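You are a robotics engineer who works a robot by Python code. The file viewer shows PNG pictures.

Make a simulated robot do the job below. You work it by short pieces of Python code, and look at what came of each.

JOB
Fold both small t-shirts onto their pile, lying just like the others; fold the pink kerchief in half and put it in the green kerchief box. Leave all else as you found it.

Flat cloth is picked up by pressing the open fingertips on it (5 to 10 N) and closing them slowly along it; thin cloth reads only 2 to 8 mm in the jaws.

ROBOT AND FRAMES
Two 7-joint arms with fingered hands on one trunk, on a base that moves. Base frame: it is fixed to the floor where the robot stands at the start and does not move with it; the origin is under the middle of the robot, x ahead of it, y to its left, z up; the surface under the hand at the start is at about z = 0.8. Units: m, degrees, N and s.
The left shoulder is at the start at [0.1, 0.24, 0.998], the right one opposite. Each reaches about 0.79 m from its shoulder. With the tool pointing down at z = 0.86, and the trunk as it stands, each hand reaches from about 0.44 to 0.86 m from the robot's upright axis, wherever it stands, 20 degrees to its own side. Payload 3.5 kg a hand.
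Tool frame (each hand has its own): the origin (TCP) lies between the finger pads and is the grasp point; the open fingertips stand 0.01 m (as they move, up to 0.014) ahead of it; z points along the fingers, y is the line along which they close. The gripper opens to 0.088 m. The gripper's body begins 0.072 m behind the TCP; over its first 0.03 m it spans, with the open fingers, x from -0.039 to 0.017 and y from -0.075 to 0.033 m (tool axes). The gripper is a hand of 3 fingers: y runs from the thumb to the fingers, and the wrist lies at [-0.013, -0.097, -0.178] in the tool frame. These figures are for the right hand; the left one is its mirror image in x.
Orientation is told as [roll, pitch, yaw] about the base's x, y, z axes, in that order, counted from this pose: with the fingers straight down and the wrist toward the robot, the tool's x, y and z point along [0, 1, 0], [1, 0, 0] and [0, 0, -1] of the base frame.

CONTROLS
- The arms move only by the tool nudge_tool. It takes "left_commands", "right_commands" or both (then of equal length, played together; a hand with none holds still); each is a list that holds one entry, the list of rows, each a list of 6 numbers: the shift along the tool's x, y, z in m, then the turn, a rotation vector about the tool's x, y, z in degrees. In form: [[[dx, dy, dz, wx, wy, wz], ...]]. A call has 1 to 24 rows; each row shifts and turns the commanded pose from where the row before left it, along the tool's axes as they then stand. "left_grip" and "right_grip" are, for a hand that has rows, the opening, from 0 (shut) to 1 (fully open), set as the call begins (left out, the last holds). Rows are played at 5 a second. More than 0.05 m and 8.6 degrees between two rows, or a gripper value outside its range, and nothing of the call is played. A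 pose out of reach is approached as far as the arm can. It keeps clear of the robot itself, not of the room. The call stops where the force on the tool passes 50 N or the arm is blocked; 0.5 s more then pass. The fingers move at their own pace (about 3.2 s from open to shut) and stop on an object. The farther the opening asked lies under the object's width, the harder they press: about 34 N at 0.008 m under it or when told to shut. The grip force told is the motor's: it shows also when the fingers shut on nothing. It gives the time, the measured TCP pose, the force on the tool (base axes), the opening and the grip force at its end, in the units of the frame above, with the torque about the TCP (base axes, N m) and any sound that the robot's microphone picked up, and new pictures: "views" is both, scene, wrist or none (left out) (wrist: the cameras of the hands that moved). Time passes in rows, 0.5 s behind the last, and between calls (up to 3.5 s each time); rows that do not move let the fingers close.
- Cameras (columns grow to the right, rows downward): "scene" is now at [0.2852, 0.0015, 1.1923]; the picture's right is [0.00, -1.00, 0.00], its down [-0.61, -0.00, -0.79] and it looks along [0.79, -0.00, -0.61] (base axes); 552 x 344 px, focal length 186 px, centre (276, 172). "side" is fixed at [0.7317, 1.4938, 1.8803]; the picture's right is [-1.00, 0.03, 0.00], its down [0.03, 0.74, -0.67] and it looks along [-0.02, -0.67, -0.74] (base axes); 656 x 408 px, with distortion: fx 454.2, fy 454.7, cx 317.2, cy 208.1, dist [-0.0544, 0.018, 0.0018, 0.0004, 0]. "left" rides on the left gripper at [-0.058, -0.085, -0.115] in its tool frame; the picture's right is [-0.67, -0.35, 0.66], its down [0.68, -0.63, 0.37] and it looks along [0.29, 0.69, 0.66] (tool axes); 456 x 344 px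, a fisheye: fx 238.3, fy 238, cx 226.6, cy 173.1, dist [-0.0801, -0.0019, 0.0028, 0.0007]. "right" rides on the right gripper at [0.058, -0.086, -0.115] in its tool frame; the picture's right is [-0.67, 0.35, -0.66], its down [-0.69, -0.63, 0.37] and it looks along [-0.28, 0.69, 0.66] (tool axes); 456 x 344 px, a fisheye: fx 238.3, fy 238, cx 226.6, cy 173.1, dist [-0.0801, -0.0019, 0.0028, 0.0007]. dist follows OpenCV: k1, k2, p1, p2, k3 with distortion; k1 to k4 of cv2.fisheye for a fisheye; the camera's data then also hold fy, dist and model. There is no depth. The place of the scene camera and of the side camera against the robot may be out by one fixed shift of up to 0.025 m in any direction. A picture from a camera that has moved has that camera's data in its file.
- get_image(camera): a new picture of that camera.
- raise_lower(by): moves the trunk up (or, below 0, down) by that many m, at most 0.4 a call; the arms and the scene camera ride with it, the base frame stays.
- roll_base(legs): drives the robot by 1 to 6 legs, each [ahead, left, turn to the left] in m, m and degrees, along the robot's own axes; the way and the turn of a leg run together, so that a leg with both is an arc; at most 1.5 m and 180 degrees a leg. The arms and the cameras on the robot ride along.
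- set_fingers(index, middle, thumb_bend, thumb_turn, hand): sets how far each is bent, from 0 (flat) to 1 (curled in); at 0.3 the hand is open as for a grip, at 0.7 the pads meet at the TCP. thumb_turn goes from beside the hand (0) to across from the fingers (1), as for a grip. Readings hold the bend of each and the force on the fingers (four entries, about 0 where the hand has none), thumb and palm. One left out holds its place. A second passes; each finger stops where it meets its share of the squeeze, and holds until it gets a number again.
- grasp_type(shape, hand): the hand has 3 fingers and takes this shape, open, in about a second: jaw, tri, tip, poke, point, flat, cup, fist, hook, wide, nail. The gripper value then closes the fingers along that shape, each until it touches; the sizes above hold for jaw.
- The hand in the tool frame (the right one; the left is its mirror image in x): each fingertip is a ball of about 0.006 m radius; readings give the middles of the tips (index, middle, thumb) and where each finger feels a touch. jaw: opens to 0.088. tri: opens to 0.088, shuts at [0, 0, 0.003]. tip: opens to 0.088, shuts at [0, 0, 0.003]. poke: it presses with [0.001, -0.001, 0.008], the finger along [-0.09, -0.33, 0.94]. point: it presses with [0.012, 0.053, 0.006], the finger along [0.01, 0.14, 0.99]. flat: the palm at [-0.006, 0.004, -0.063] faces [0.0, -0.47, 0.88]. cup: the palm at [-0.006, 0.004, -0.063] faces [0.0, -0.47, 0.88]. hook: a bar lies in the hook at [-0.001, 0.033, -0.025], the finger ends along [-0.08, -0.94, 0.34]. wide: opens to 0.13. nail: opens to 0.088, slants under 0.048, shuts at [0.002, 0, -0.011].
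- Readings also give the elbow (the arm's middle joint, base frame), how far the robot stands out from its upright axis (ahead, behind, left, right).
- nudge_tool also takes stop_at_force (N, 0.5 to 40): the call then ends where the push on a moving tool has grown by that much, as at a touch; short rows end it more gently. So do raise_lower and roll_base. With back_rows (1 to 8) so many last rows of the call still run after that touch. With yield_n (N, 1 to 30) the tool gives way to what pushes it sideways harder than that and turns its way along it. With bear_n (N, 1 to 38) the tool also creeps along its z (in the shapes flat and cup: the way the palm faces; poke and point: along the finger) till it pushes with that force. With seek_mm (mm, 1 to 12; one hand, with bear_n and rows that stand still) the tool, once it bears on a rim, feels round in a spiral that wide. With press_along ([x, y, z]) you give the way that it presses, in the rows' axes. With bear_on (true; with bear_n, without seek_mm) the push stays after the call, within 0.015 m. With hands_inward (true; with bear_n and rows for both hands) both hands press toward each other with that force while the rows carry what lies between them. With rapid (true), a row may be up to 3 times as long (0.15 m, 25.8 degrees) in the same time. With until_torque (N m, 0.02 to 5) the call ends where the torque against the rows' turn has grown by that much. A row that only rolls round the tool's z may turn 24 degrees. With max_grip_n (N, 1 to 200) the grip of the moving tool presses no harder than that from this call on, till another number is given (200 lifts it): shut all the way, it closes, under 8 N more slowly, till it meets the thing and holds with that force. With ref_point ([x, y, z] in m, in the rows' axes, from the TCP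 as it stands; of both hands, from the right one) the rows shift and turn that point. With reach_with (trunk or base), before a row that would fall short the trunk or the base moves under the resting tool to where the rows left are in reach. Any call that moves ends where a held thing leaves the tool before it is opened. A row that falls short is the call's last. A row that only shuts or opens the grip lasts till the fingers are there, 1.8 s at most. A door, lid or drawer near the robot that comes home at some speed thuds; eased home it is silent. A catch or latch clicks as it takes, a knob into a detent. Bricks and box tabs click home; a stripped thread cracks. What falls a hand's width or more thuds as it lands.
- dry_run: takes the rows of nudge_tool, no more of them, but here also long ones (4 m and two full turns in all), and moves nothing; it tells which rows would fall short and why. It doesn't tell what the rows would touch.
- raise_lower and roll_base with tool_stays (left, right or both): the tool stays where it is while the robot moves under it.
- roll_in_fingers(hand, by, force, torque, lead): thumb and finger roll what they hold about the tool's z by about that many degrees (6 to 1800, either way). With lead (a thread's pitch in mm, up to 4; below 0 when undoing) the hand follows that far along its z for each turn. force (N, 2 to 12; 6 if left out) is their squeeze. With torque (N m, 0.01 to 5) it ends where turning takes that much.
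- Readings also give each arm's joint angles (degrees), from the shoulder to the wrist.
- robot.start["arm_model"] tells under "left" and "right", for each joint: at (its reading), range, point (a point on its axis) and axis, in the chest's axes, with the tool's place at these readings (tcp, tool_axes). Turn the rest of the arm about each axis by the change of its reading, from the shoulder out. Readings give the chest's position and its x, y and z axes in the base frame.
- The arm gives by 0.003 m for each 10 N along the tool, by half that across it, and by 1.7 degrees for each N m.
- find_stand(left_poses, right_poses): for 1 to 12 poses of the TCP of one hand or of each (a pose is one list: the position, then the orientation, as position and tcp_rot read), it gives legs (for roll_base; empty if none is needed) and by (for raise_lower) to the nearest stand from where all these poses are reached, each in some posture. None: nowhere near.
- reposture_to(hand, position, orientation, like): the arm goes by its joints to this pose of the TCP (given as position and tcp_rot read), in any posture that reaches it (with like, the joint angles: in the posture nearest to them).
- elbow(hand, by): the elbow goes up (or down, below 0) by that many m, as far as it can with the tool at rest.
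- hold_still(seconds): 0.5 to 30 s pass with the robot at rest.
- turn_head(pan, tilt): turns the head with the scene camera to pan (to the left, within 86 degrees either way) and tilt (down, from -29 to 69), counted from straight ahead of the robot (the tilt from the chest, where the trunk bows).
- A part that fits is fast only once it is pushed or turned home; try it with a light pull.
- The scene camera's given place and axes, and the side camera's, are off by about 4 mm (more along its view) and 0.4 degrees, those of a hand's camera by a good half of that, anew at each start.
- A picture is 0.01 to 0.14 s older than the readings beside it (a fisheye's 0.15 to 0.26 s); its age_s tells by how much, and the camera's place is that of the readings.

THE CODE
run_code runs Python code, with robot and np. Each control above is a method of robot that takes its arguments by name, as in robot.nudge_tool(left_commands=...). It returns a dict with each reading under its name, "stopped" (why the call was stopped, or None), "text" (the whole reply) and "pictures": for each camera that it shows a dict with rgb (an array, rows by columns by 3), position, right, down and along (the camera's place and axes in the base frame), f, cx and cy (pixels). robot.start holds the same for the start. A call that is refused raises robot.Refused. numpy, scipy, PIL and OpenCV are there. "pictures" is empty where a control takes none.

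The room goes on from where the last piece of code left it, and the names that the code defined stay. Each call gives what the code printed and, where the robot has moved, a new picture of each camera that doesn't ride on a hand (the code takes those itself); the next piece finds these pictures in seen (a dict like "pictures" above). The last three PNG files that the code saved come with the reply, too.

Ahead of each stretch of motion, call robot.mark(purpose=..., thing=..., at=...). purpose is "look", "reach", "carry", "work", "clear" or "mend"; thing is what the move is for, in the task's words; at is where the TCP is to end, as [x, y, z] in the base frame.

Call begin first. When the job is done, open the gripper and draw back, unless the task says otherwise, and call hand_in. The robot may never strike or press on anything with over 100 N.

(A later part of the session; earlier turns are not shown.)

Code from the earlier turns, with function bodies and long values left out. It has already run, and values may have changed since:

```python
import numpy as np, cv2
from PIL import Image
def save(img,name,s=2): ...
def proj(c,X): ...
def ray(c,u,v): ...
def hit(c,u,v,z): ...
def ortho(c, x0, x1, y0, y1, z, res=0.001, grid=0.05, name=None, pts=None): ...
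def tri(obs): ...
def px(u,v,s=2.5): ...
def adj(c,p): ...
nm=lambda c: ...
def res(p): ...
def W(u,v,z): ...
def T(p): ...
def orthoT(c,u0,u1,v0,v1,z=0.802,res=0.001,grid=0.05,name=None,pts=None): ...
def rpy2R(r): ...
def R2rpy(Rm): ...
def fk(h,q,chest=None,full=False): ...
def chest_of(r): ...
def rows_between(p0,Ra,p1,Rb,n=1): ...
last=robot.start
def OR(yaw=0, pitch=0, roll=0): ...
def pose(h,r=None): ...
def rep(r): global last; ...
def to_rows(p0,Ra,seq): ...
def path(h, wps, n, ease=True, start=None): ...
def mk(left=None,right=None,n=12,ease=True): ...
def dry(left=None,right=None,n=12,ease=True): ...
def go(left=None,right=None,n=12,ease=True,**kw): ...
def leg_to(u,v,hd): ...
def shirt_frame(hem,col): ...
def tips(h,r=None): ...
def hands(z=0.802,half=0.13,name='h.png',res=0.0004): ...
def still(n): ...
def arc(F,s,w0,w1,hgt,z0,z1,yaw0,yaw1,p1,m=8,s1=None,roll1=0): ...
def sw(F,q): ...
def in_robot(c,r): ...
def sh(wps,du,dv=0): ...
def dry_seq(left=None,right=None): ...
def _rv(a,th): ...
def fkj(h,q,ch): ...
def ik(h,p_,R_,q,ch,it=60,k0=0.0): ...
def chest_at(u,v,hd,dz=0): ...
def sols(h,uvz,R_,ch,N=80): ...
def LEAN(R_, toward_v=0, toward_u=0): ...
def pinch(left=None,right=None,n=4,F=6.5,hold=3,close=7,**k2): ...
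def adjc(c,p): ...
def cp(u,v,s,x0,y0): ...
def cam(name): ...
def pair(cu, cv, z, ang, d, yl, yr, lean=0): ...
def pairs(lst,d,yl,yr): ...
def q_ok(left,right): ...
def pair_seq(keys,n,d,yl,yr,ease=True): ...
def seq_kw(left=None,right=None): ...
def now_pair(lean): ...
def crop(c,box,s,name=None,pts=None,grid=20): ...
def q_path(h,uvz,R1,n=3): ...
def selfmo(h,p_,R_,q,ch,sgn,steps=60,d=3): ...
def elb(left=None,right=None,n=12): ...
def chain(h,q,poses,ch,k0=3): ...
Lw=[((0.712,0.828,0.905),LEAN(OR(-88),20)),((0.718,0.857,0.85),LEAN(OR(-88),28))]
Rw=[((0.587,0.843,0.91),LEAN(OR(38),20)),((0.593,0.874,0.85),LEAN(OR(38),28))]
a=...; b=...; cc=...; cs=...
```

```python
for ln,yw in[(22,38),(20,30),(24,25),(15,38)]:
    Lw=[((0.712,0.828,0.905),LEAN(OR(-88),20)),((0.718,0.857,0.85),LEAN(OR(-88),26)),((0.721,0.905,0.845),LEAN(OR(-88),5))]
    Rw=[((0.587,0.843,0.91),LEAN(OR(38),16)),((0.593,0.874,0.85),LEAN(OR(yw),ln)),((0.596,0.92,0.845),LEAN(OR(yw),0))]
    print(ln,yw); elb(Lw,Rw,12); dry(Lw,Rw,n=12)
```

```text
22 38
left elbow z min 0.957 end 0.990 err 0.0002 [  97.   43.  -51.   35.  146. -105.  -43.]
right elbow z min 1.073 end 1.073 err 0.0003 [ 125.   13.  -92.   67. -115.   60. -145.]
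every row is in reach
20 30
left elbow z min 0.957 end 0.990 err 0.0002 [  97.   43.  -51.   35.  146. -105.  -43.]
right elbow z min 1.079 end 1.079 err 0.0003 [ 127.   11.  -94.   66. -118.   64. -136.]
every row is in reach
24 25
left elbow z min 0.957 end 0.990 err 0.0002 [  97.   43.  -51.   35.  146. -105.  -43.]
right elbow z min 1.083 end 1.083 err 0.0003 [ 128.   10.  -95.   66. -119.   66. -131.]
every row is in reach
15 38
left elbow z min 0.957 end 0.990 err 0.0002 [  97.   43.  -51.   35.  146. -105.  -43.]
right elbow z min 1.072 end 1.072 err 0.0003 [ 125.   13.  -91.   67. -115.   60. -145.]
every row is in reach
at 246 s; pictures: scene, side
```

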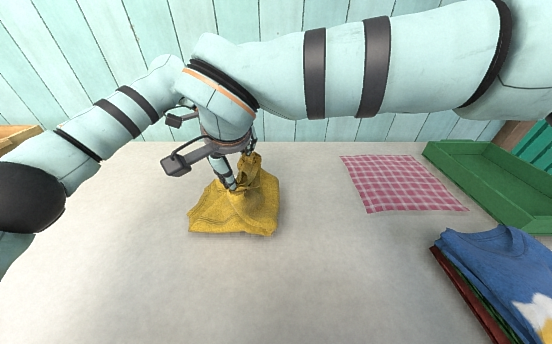

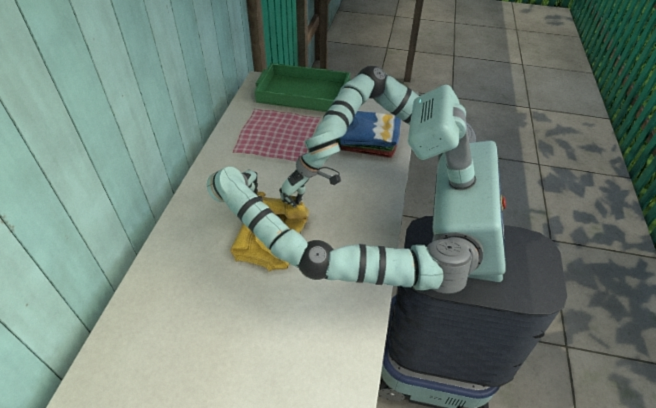

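```python
Lw=[((0.712,0.828,0.905),LEAN(OR(-88),19)),((0.718,0.857,0.848),LEAN(OR(-88),25))]
Rw=[((0.587,0.843,0.91),LEAN(OR(38),16)),((0.593,0.874,0.848),LEAN(OR(38),22))]
if dry(Lw,Rw,n=7):
    r=go(Lw,Rw,n=7)
    cl,cr=hands(z=0.83,half=0.13); cs=cam('side'); cc=cam('scene')
    a=orthoT(cc,0.48,0.82,0.62,1.02,0.82,0.0005,grid=0.025); b=orthoT(cs,0.48,0.82,0.62,1.02,0.82,0.0005,grid=0.025)
    Image.fromarray(np.hstack([a,b])).save('sc.png')
```

```text
every row is in reach
t 248.8 stopped: None
  left uvz [0.7184 0.8582 0.8479] rpy [ -0.7 -24.8 -88.1] F [-1.6, -1.6, 1.7] w 0.0 gf 13.5 ff [0.0, 0.1, 0.1, 0.0, 0.0, 0.1] q [87.2, 38.7, -29.8, 38.5, 145.2, -103.3, -44.3] elb [0.44 1.04 0.94]
  right uvz [0.5933 0.8739 0.8473] rpy [-17.5  13.3  35.9] F [1.1, 0.7, 1.7] w 0.0 gf 13.9 ff [0.0, 0.0, 0.0, 0.0, 0.0, 0.0] q [129.4, 9.0, -93.7, 61.3, -116.9, 82.7, -164.5] elb [0.42 0.61 1.09]
  base uv [0.0204 0.7204] head -0.1 chest [0.096 0.718 1.004] [-0.096, 0.358]
  > left joints allow a turn about the tool's z of: [0.0, -180.0]
  > right joints allow a turn about the tool's z of: [0.0, 0.0]
  > stops so far: 2
at 249 s; pictures: scene, side, h.png, o.png, sc.png
```

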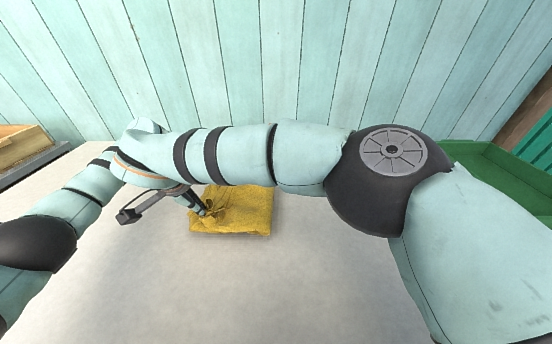

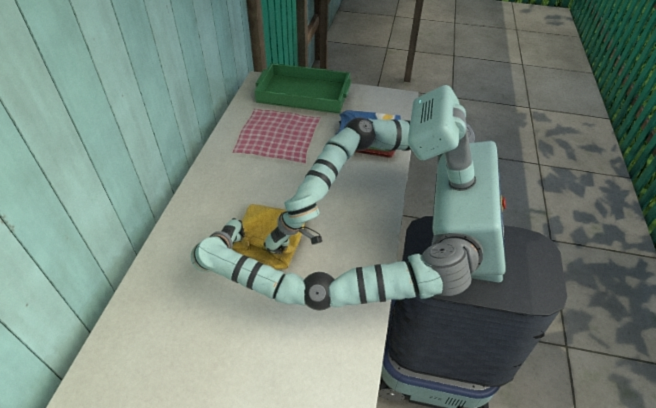

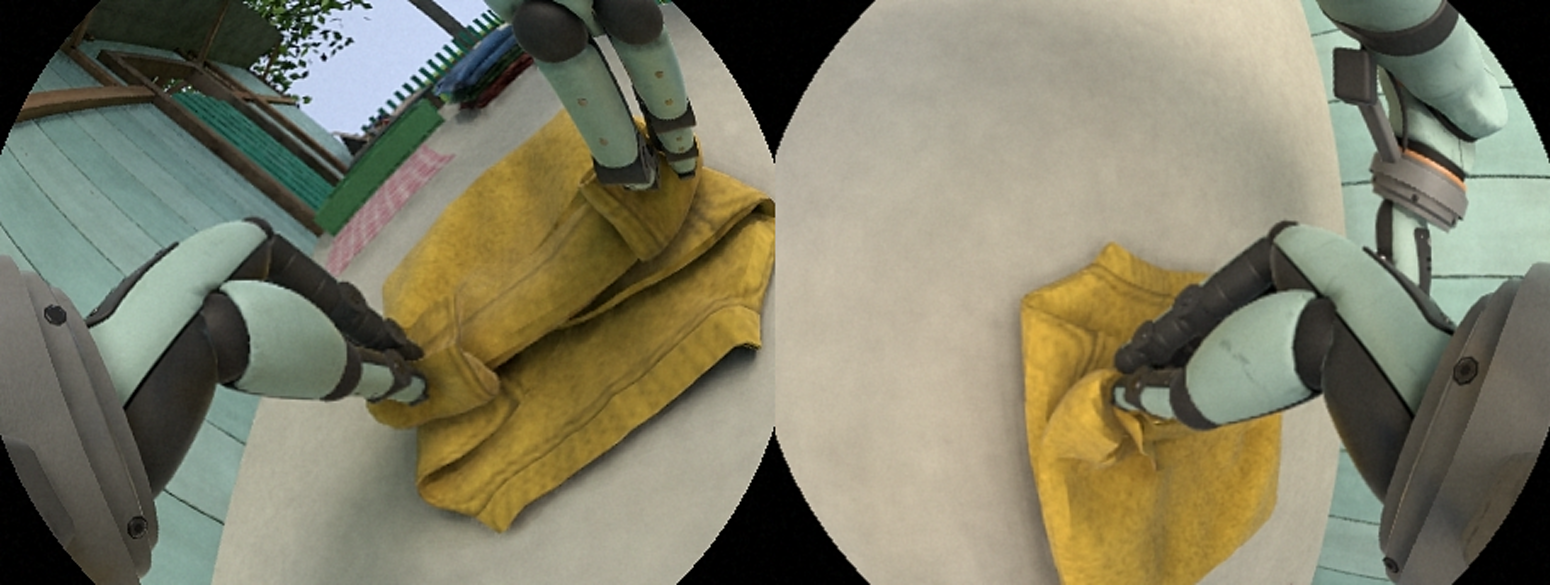

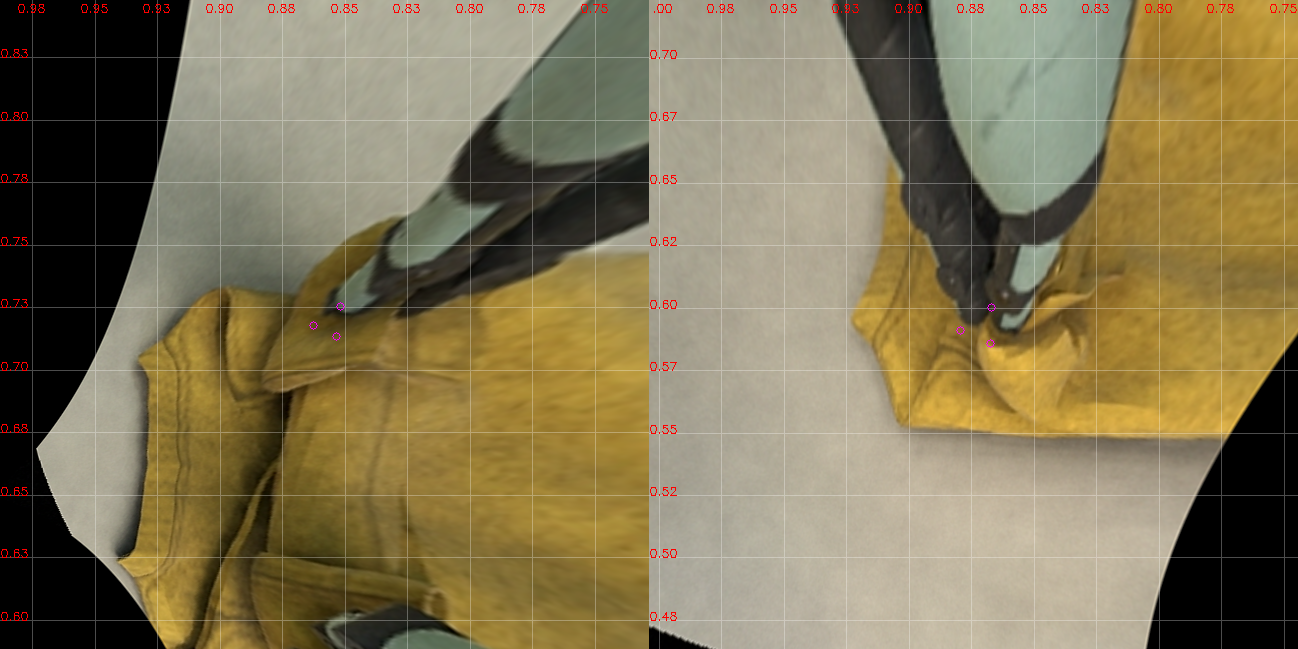

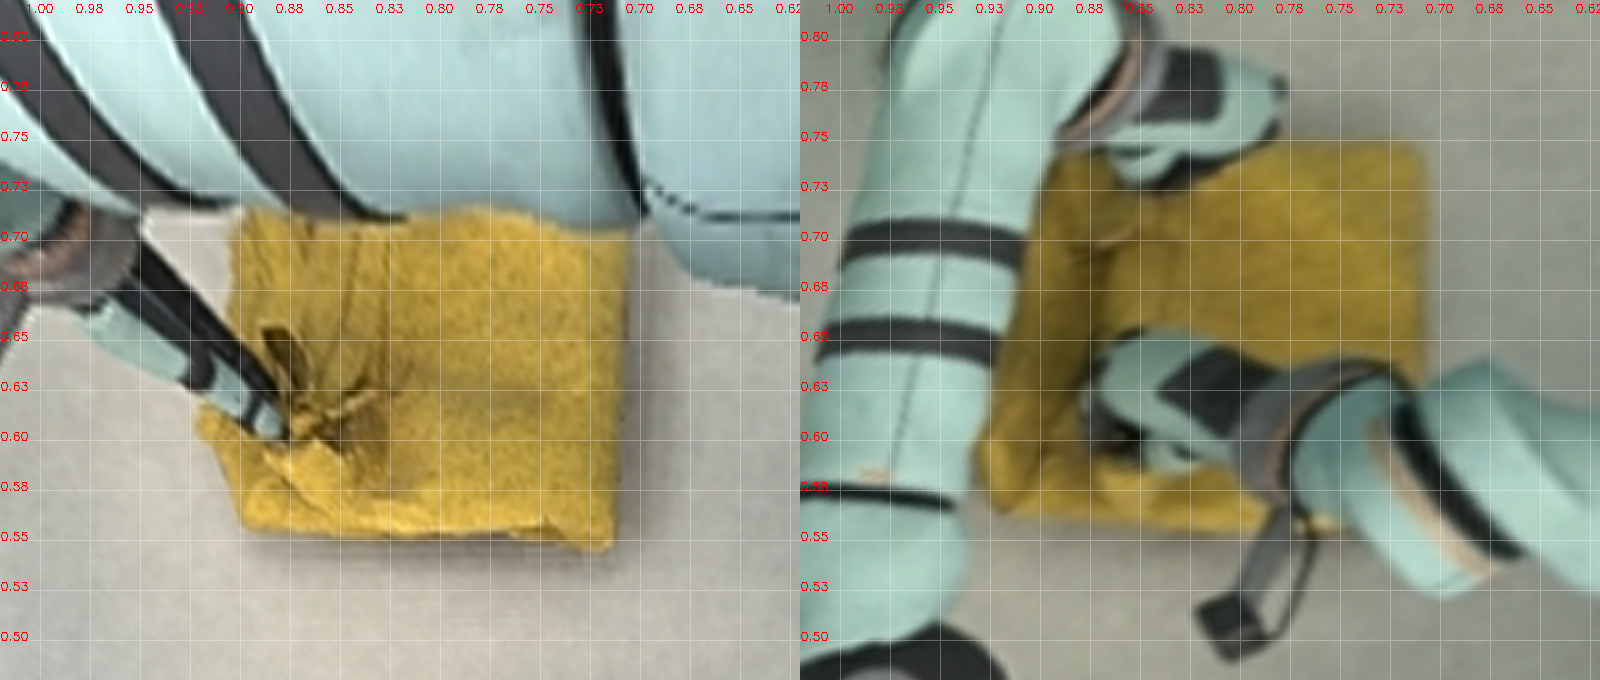

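```python
pl,pr=T(pose('left')[0]),T(pose('right')[0])
Lw=[((pl[0],pl[1]-0.002,0.848),LEAN(OR(-88),20),0.2),((pl[0]-0.006,pl[1]-0.003,0.846),LEAN(OR(-88),10),0.42),((pl[0]-0.014,pl[1]+0.06,0.84),LEAN(OR(-88),0),0.8),((pl[0]-0.012,pl[1]+0.066,0.872),OR(-88),1.0)]
Rw=[((pr[0],pr[1]-0.003,0.848),LEAN(OR(38),17),0.2),((pr[0]+0.008,pr[1]-0.005,0.846),LEAN(OR(38),8),0.42),((pr[0]+0.018,pr[1]+0.046,0.84),LEAN(OR(36),-3),0.8),((pr[0]+0.016,pr[1]+0.046,0.872),LEAN(OR(26),-5),1.0)]
elb(Lw,Rw,14)
if dry(Lw,Rw,n=14,ease=False):
    robot.mark(purpose='clear',thing='yellow t-shirt',at=[float(x) for x in W(*Lw[-1][0])])
    r=go(Lw,Rw,n=14,ease=False,left_grip=0.42,right_grip=0.42)
    cl,cr=hands(z=0.825,half=0.13); cs=cam('side'); cc=cam('scene')
    a=orthoT(cc,0.48,0.82,0.62,1.02,0.82,0.0005,grid=0.025); b=orthoT(cs,0.48,0.82,0.62,1.02,0.82,0.0005,grid=0.025)
    Image.fromarray(np.hstack([a,b])).save('sc.png')
```

```text
left elbow z min 0.948 end 0.989 err 0.0003 [  94.   46.  -41.   45.  139. -113.  -32.]
right elbow z min 1.045 end 1.066 err 0.0003 [ 123.   14.  -84.   67. -126.   69. -135.]
every row is in reach
t 252.2 stopped: None
  left uvz [0.7062 0.9237 0.8717] rpy [ -0.3  -0.1 -87.9] F [-2.2, -1.8, 1.1] w 0.0362 gf 0.0 ff [0.0, 0.0, 0.0, 0.1, 0.0, 0.1] q [93.6, 46.6, -39.2, 46.4, 138.2, -113.8, -29.9] elb [0.43 1.06 0.99]
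  right uvz [0.6096 0.92   0.8719] rpy [ 4.4 -2.4 26.2] F [0.0, -0.6, -0.1] w 0.0352 gf 0.1 ff [0.0, 0.0, 0.0, 0.1, 0.0, 0.0] q [123.8, 14.4, -85.0, 68.1, -126.0, 68.5, -134.1] elb [0.44 0.58 1.07]
  base uv [0.0204 0.7204] head -0.1 chest [0.096 0.718 1.004] [-0.096, 0.358]
  > left joints allow a turn about the tool's z of: [10.0, -100.0]
  > right joints allow a turn about the tool's z of: [20.0, -20.0]
  > stops so far: 2
at 252 s; pictures: scene, side, h.png, o.png, sc.png
```

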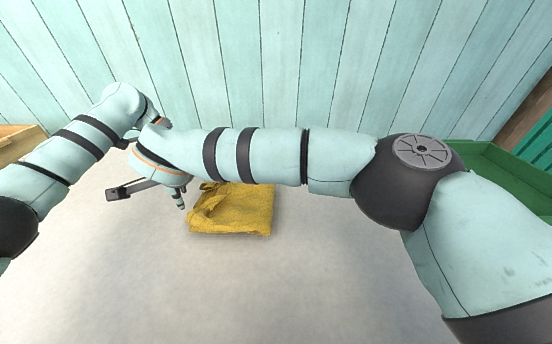

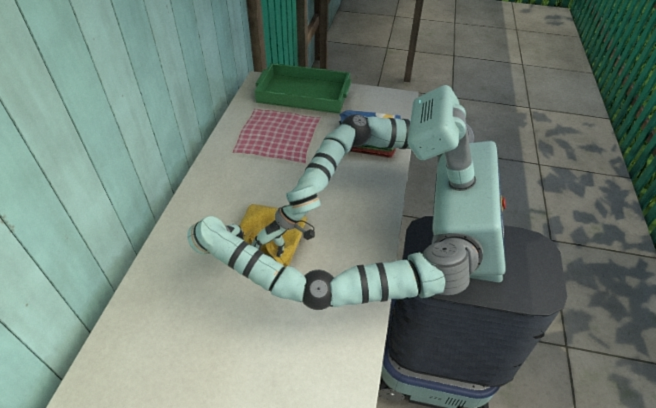

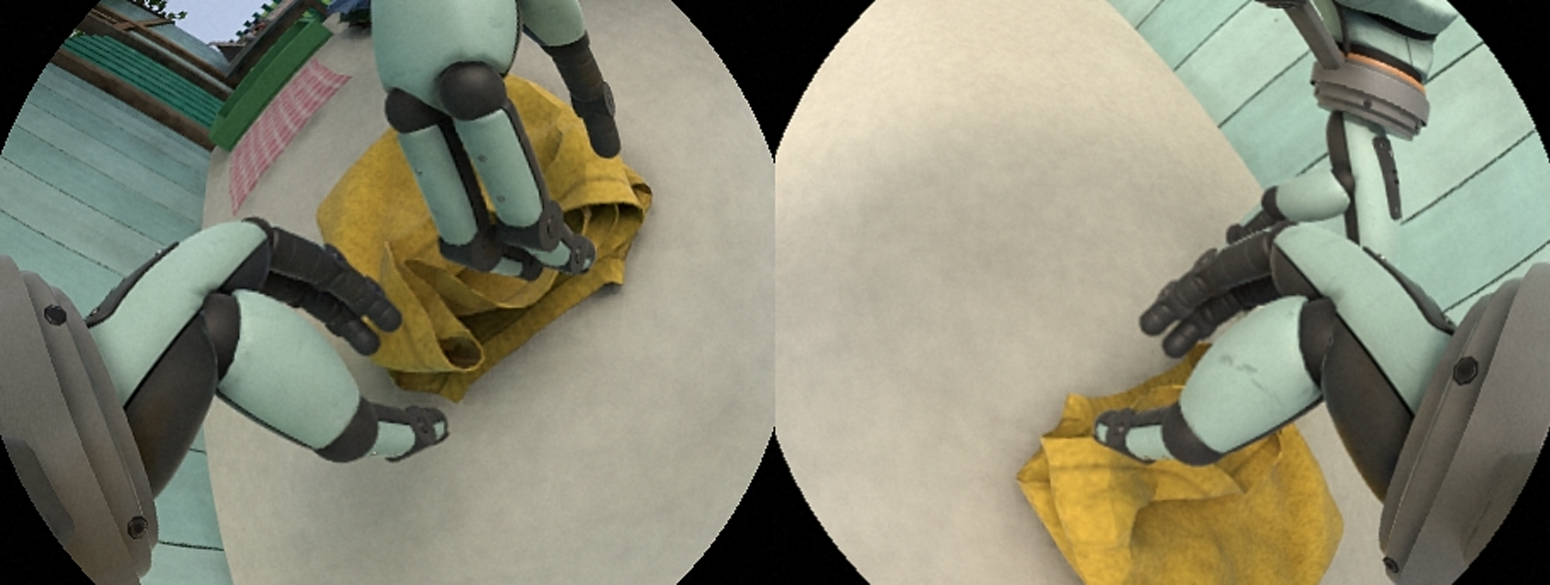

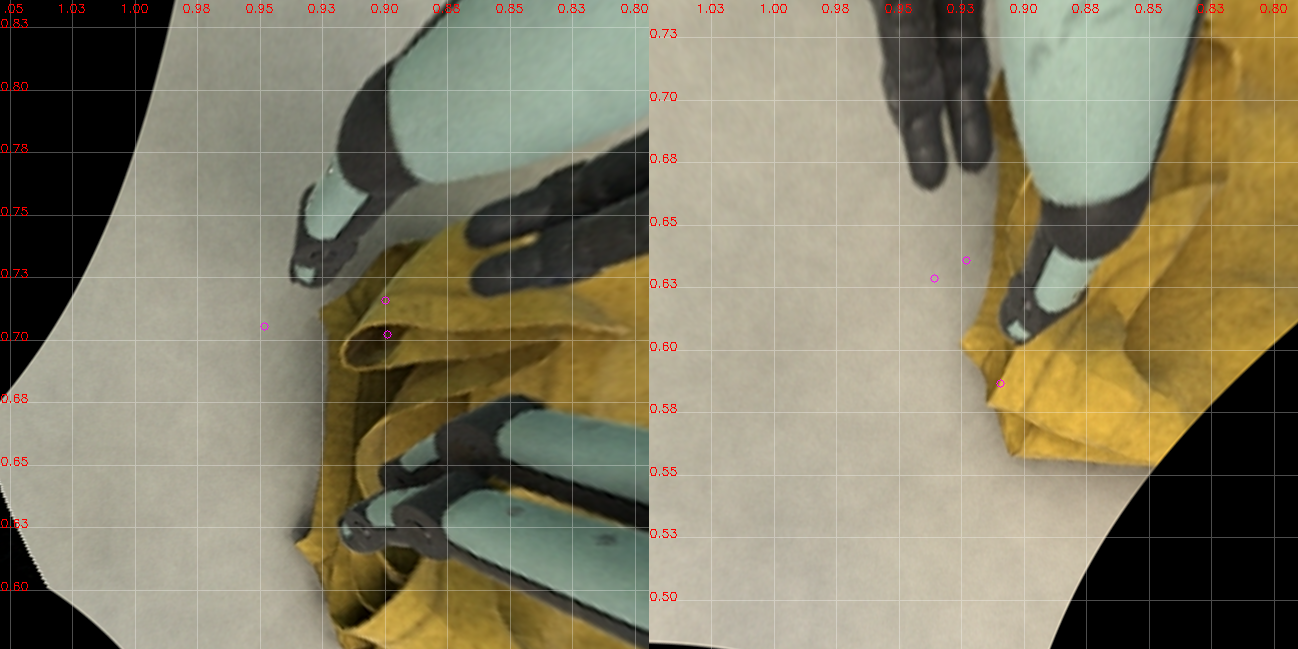

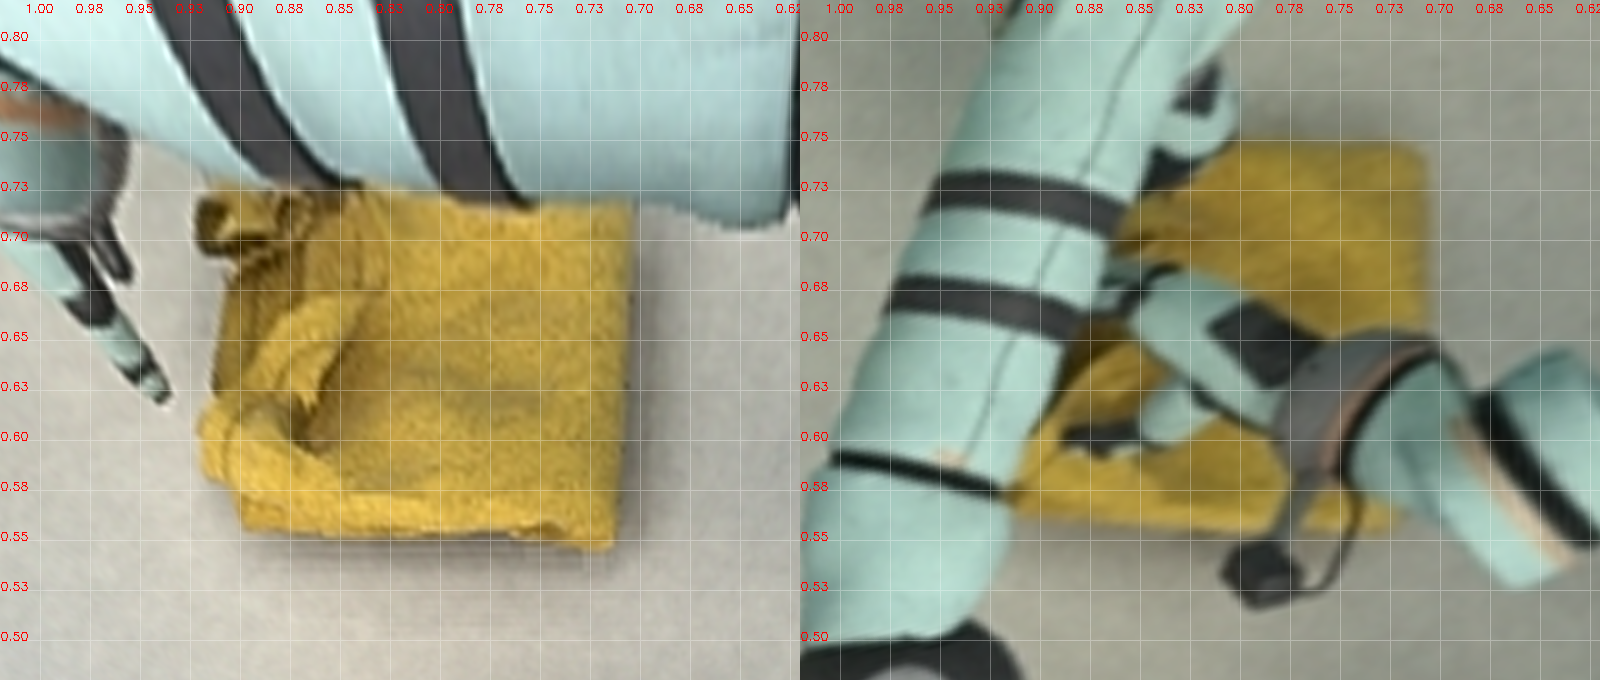

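```python
Lw=[((0.695,0.87,0.892),OR(-88,12)),((0.676,0.815,0.878),OR(-88,25))]
Rw=[((0.58,0.83,0.895),OR(0)),((0.545,0.72,0.88),OR(-35))]
elb(Lw,Rw,10)
if dry(Lw,Rw,n=10):
    robot.mark(purpose='mend',thing='yellow t-shirt',at=[float(x) for x in W(0.676,0.93,0.84)])
    r=go(Lw,Rw,n=10,left_grip=0.68)
    cl,cr=hands(z=0.83,half=0.13); cs=cam('side'); cc=cam('scene')
    a=orthoT(cc,0.48,0.82,0.62,1.02,0.83,0.0005,grid=0.025); b=orthoT(cs,0.48,0.82,0.62,1.02,0.83,0.0005,grid=0.025)
    Image.fromarray(np.hstack([a,b])).save('sc.png'); print(T(tips('left')).round(3))
```

```text
left elbow z min 0.990 end 1.016 err 0.0003 [ 105.   35.  -56.   54.  128. -118.   -6.]
right elbow z min 1.079 end 1.150 err 0.0000 [ 135.   33.  -98.  102. -131.  111.  -87.]
every row is in reach
t 254.8 stopped: None
  left uvz [0.6752 0.8148 0.8781] rpy [  0.3  24.7 -87.9] F [-2.1, -0.4, 0.1] w 0.0604 gf 0.0 ff [0.1, 0.0, 0.1, 0.1, 0.0, 0.0] q [104.6, 35.7, -55.0, 56.4, 128.0, -117.9, -5.1] elb [0.45 0.99 1.02]
  right uvz [0.5433 0.7196 0.8807] rpy [ -0.4   0.  -35. ] F [-1.0, 0.8, 0.4] w 0.0352 gf 0.0 ff [0.0, 0.0, 0.0, 0.0, 0.1, 0.0] q [135.8, 33.3, -97.4, 102.7, -130.6, 112.0, -87.1] elb [0.42 0.49 1.15]
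  base uv [0.0204 0.7204] head -0.1 chest [0.096 0.718 1.004] [-0.096, 0.358]
  > left joints allow a turn about the tool's z of: [20.0, -140.0]
  > right joints allow a turn about the tool's z of: [70.0, -90.0]
  > stops so far: 2
[[0.671 0.784 0.86 ]
 [0.686 0.784 0.86 ]
 [0.675 0.85  0.891]]
at 255 s; pictures: scene, side, h.png, o.png, sc.png
```

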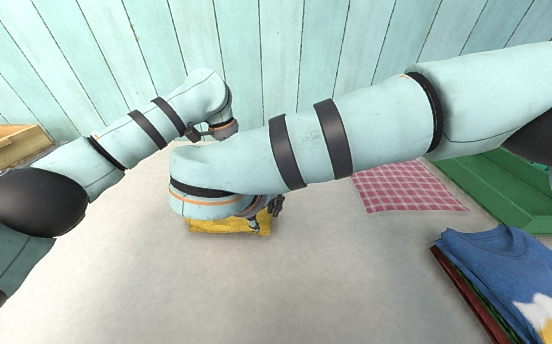

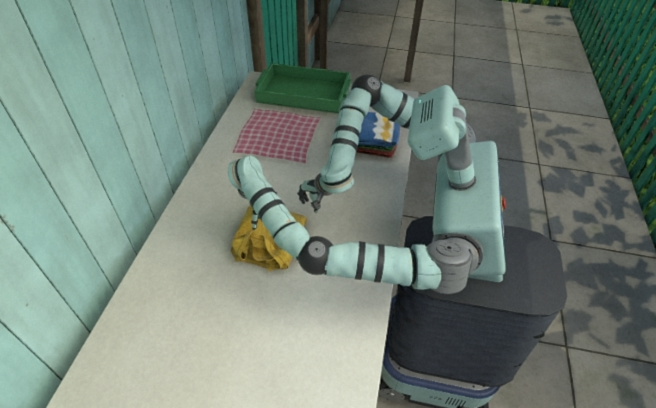

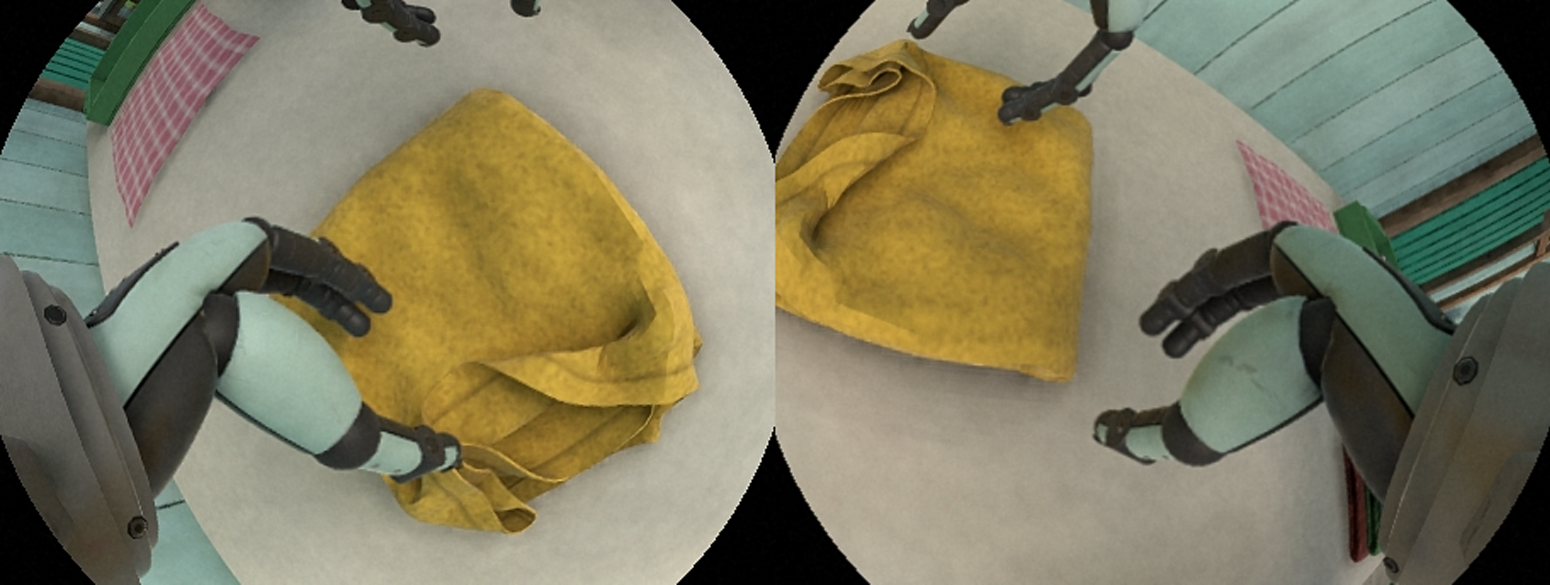

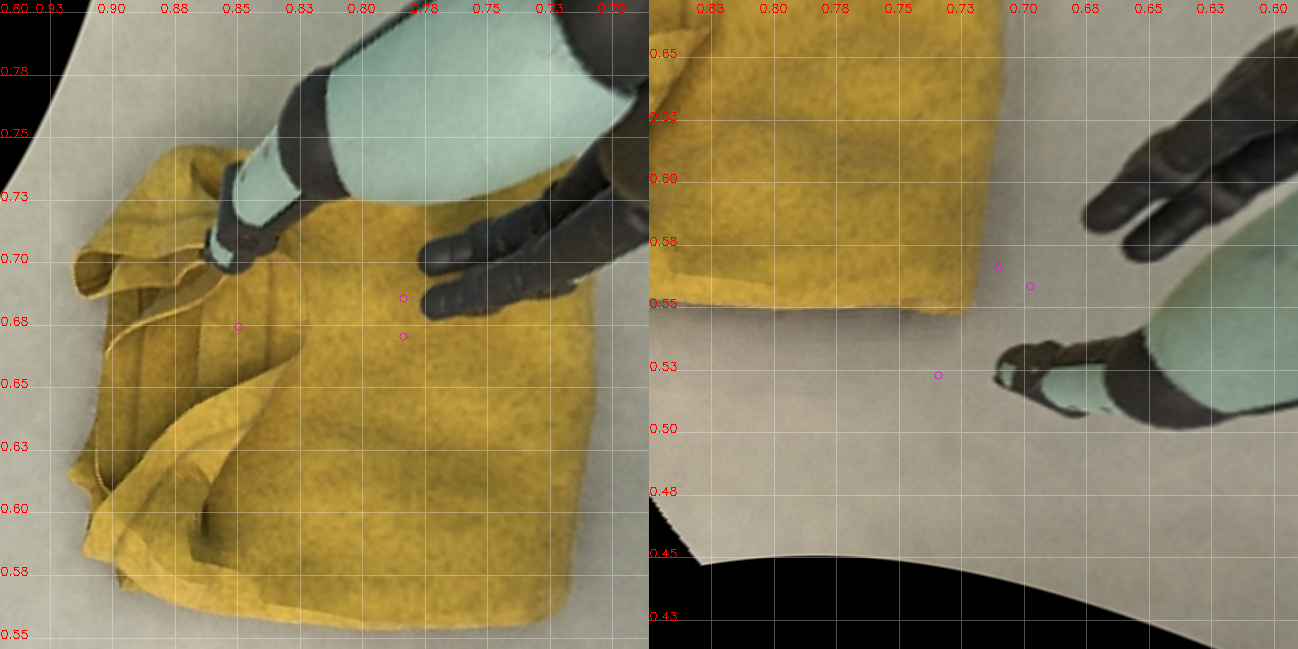

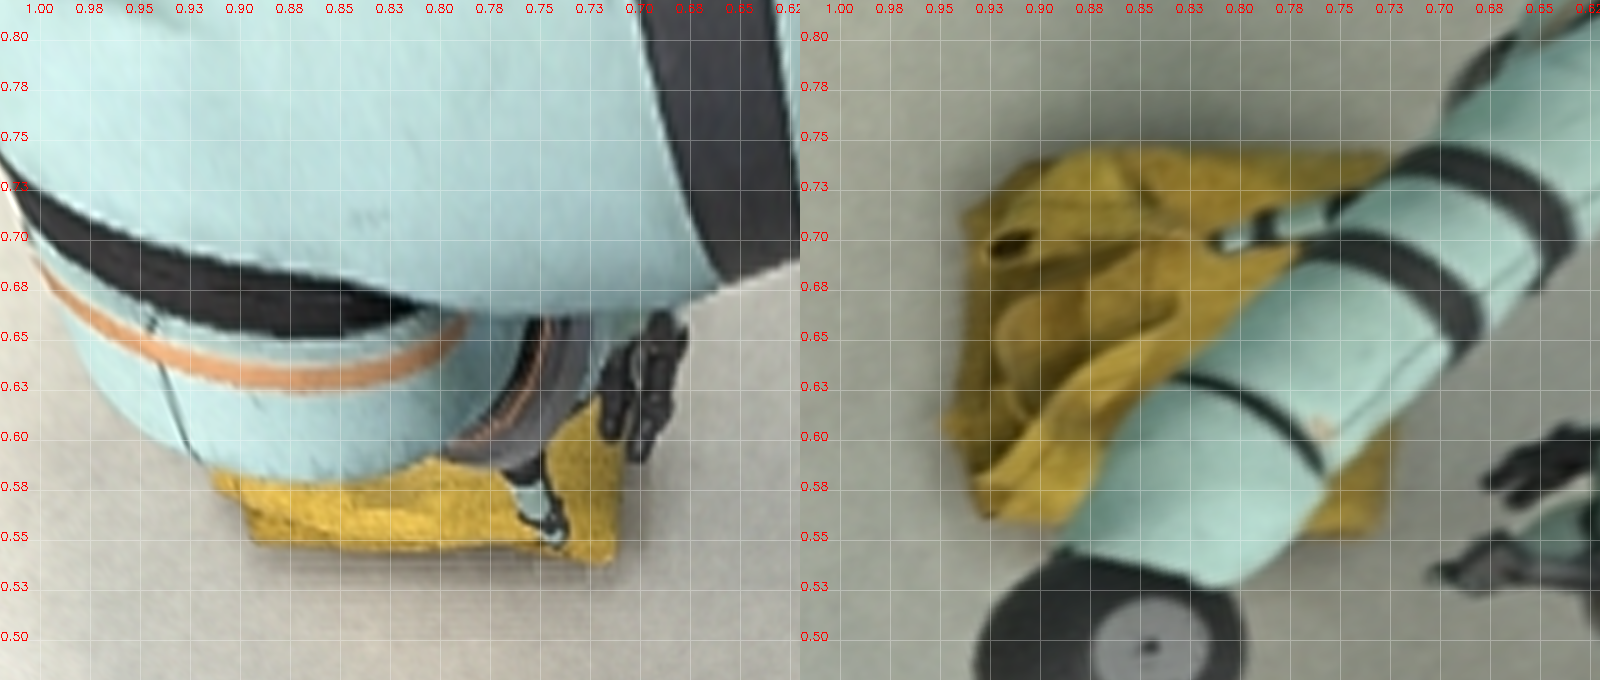

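```python
Lw=[((0.675,0.83,0.848),OR(-88,25)),((0.675,0.875,0.843),OR(-88,25)),((0.675,0.935,0.838),OR(-88,25)),((0.678,0.945,0.865),OR(-88,20))]
elb(Lw,None,10)
if dry(Lw,None,n=10):
    r=go(Lw,None,n=10)
    cl,cr=hands(z=0.825,half=0.15); cs=cam('side'); cc=cam('scene')
    a=orthoT(cr,0.48,0.82,0.62,1.02,0.825,0.0005,grid=0.025); b=orthoT(cs,0.48,0.82,0.62,1.02,0.825,0.0005,grid=0.025)
    Image.fromarray(np.hstack([a,b])).save('sc.png')
```

```text
left elbow z min 0.986 end 0.997 err 0.0003 [  95.   51.  -49.   60.  132. -119.  -18.]
every row is in reach
t 257.3 stopped: None
  left uvz [0.6777 0.9454 0.8656] rpy [ -0.2  20.  -88.1] F [-3.3, -1.9, -1.2] w 0.0604 gf 0.2 ff [0.1, 0.1, 0.0, 0.0, 0.0, 0.0] q [95.7, 51.8, -50.5, 61.4, 133.3, -117.6, -17.4] elb [0.43 1.08 1.  ]
  right uvz [0.5433 0.7195 0.8813] rpy [ -0.4   0.  -35. ] F [-0.8, 1.2, -0.2] w 0.0352 gf 0.1 ff [0.0, 0.0, 0.0, 0.1, 0.1, 0.0] q [135.7, 33.3, -97.4, 102.7, -130.6, 111.9, -87.1] elb [0.42 0.49 1.16]
  base uv [0.0204 0.7204] head -0.1 chest [0.096 0.718 1.004] [-0.096, 0.358]
  > left joints allow a turn about the tool's z of: [30.0, -180.0]
  > stops so far: 2
at 257 s; pictures: scene, side, h.png, o.png, sc.png
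```

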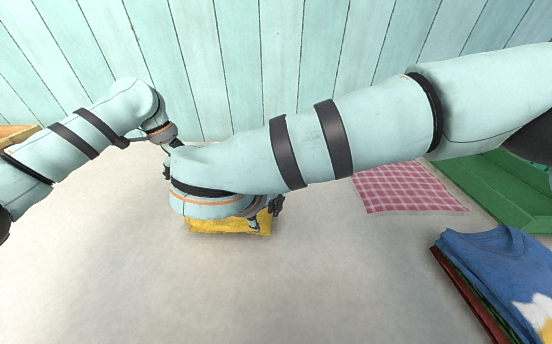

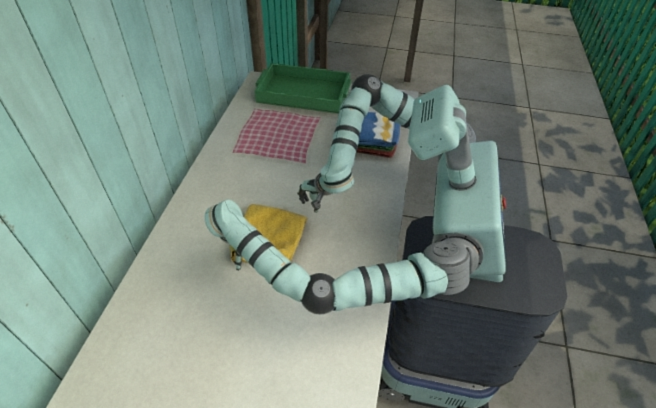

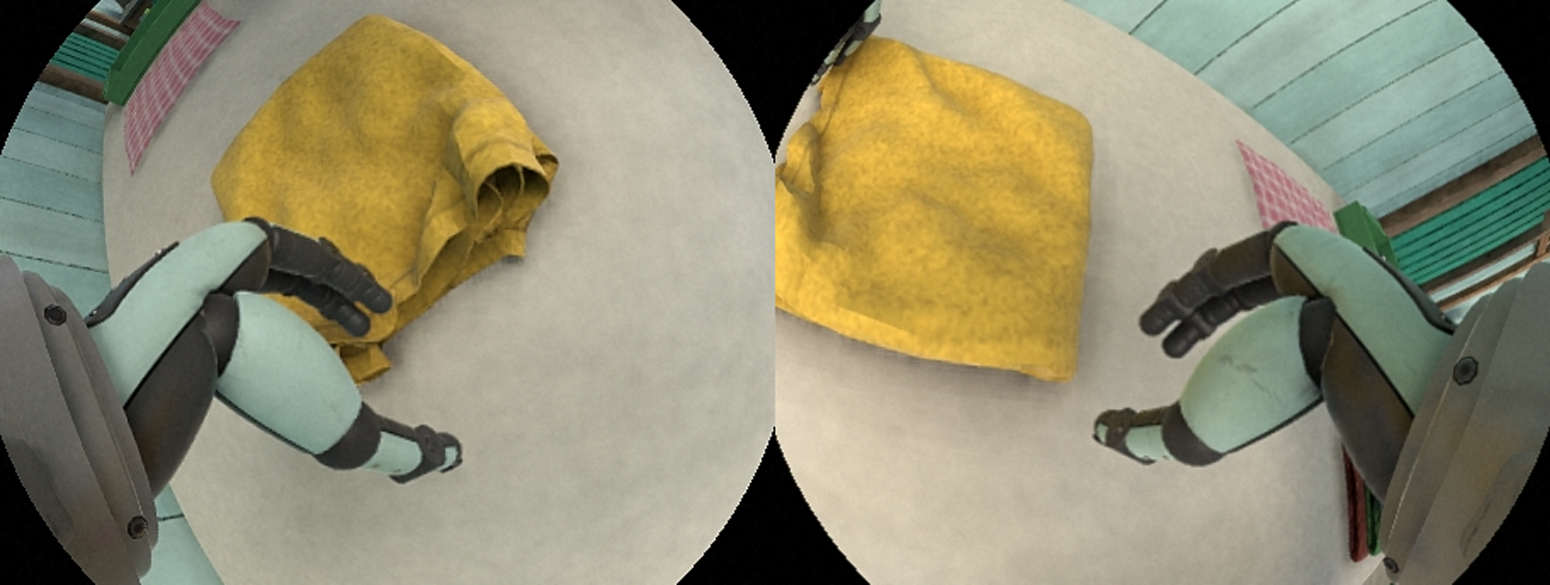

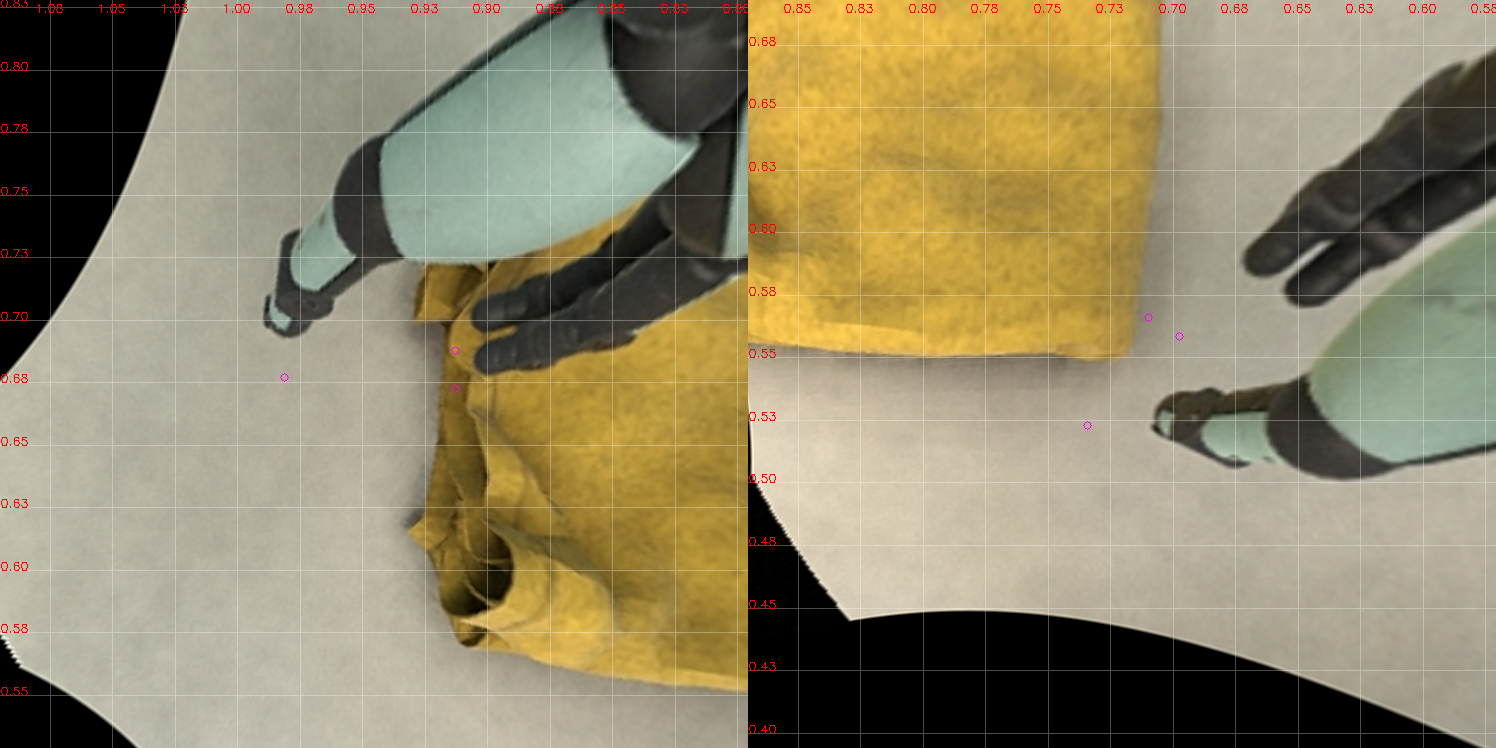

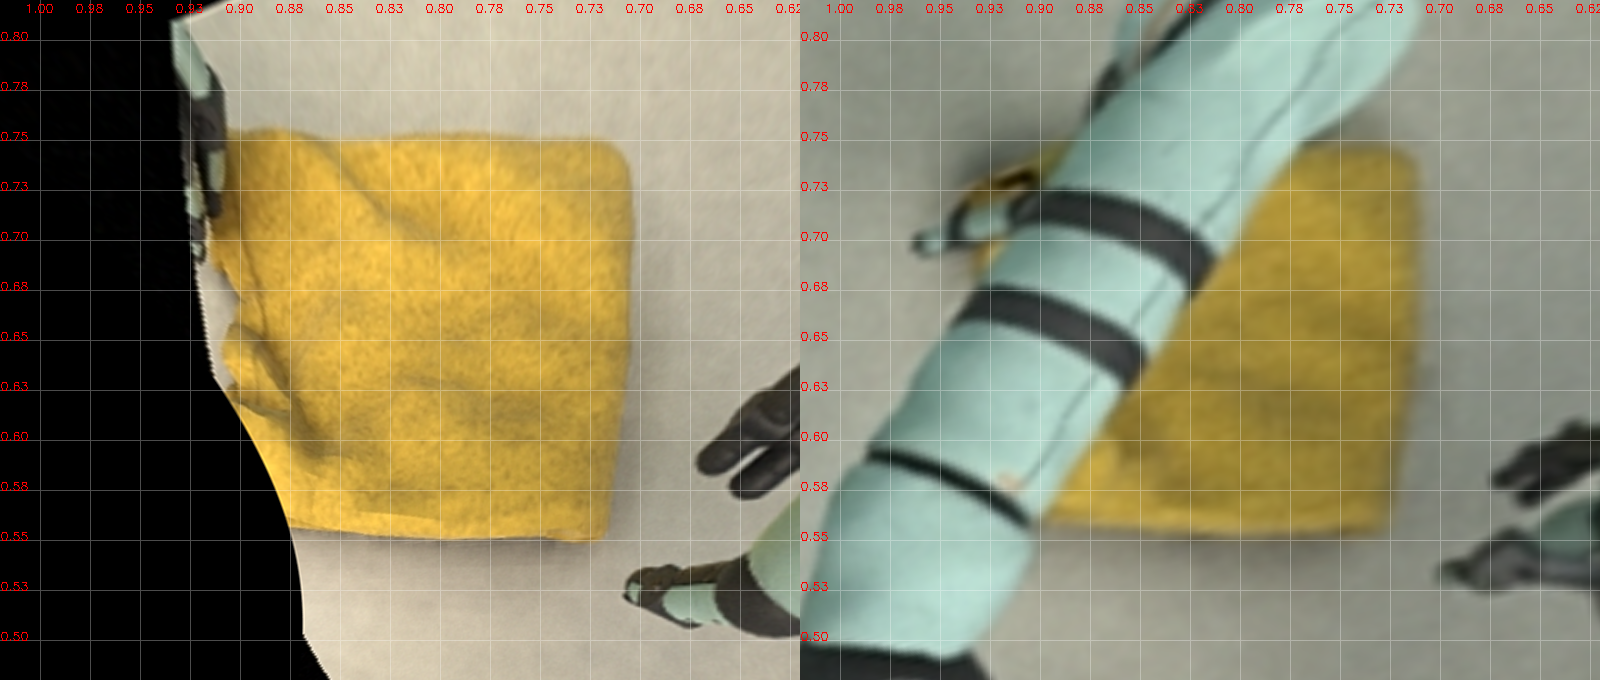

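```python
for k in ('YL','YR','D','keys'): print(k,globals().get(k))
a=orthoT(cc,0.26,0.62,0.12,0.46,0.86,0.0005,grid=0.025); b=orthoT(cs,0.26,0.62,0.12,0.46,0.86,0.0005,grid=0.025)
Image.fromarray(np.hstack([a,b])).save('sc.png')
```

```text
YL -12
YR 13
D 0.11904217739944108
keys [(np.float64(0.562633904688879), np.float64(0.2787174362944406), np.float64(1.0599), np.float64(90.40342447450584), -24), (0.595, 0.275, 1.03, 90, -28), (0.592, 0.274, 1.008, 90, -29), (0.55, 0.274, 1.0, 90, -29), (0.5, 0.274, 0.98, 90, -29), (0.45, 0.274, 0.95, 90, -30), (0.405, 0.274, 0.912, 90, -32), (0.372, 0.274, 0.875, 90, -34)]
at 257 s; pictures: sc.png
```

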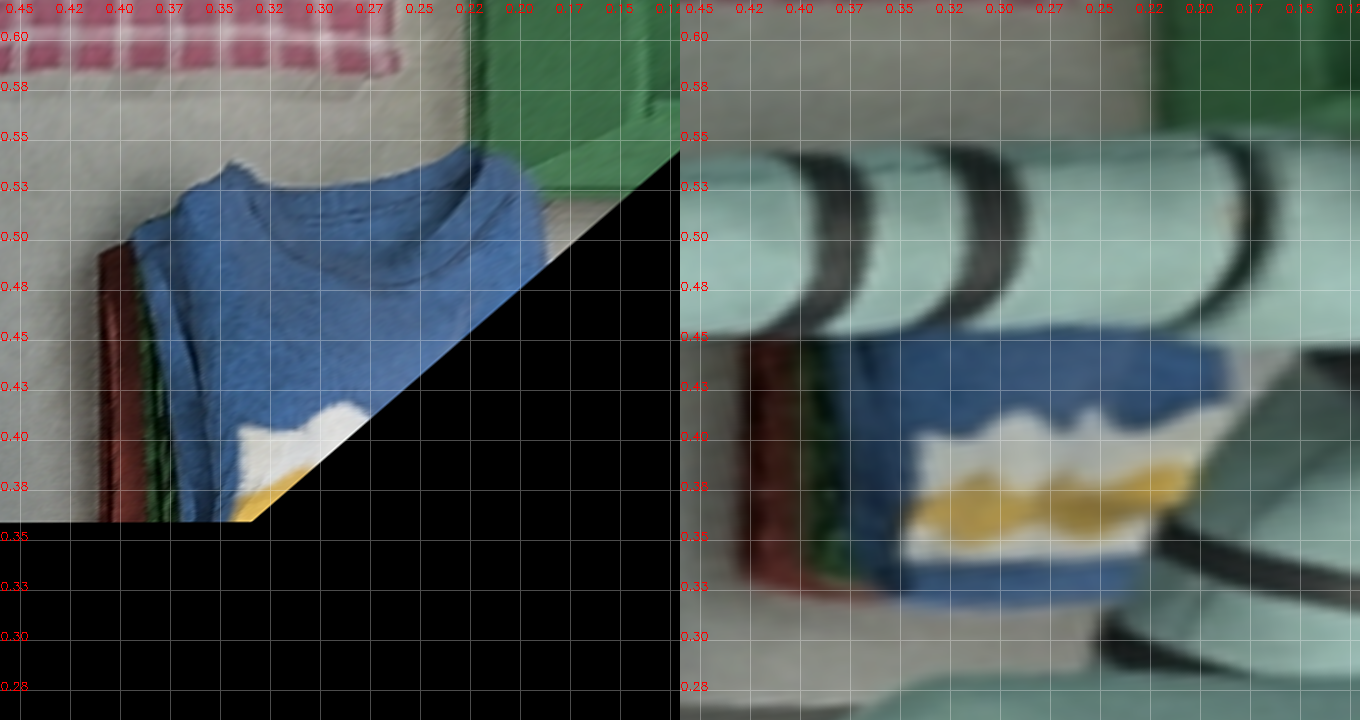

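```python
gL,gR=(0.709,0.722),(0.590,0.732)
RL,RR=OR(-100,7),OR(-76,7)
Lw=[((0.69,0.85,0.892),OR(-93,14)),((*gL,0.865),RL)]
Rw=[((0.562,0.725,0.885),OR(-56,3)),((*gR,0.865),RR)]
elb(Lw,Rw,9); dry(Lw,Rw,n=9)
Lw2=Lw+[((*gL,0.812),RL),((gL[0],gL[1]+0.08,0.92),RL),((gL[0],gL[1]+0.15,1.035),RL)]
Rw2=Rw+[((*gR,0.812),RR),((gR[0],gR[1]+0.08,0.92),RR),((gR[0],gR[1]+0.15,1.035),RR)]
print(q_ok(Lw2,Rw2))
```

```text
left elbow z min 1.005 end 1.038 err 0.0110 [ 114.   12.  -44.    7.  126. -111.  -44.]
right elbow z min 1.111 end 1.111 err 0.0003 [ 130.   21.  -99.   70. -122.  125.  -78.]
left hand would fall short: row 8, 9 (row 8: the arm would meet the other arm; short by 0.018 m and 1.0 degrees; the last pose is in reach with the trunk moved by -0.05 m; with reach_with the robot looks for a place from which the rows are in reach)
right hand would fall short: row 9 (row 9: the arm would meet the other arm; short by 0.006 m and 3.0 degrees; another posture of the arm reaches the last pose; with reach_with the robot looks for a place from which the rows are in reach)
(False, 'left hand would fall short: row 2, 3, 4, 5 (row 2: the arm would meet the other arm; short by 0.036 m and 3.0  | right hand would fall short: row 4, 5 (row 4: the arm would meet the other arm; short by 0.113 m and 0.0 degre')
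at 257 s; pictures: scene, side
```

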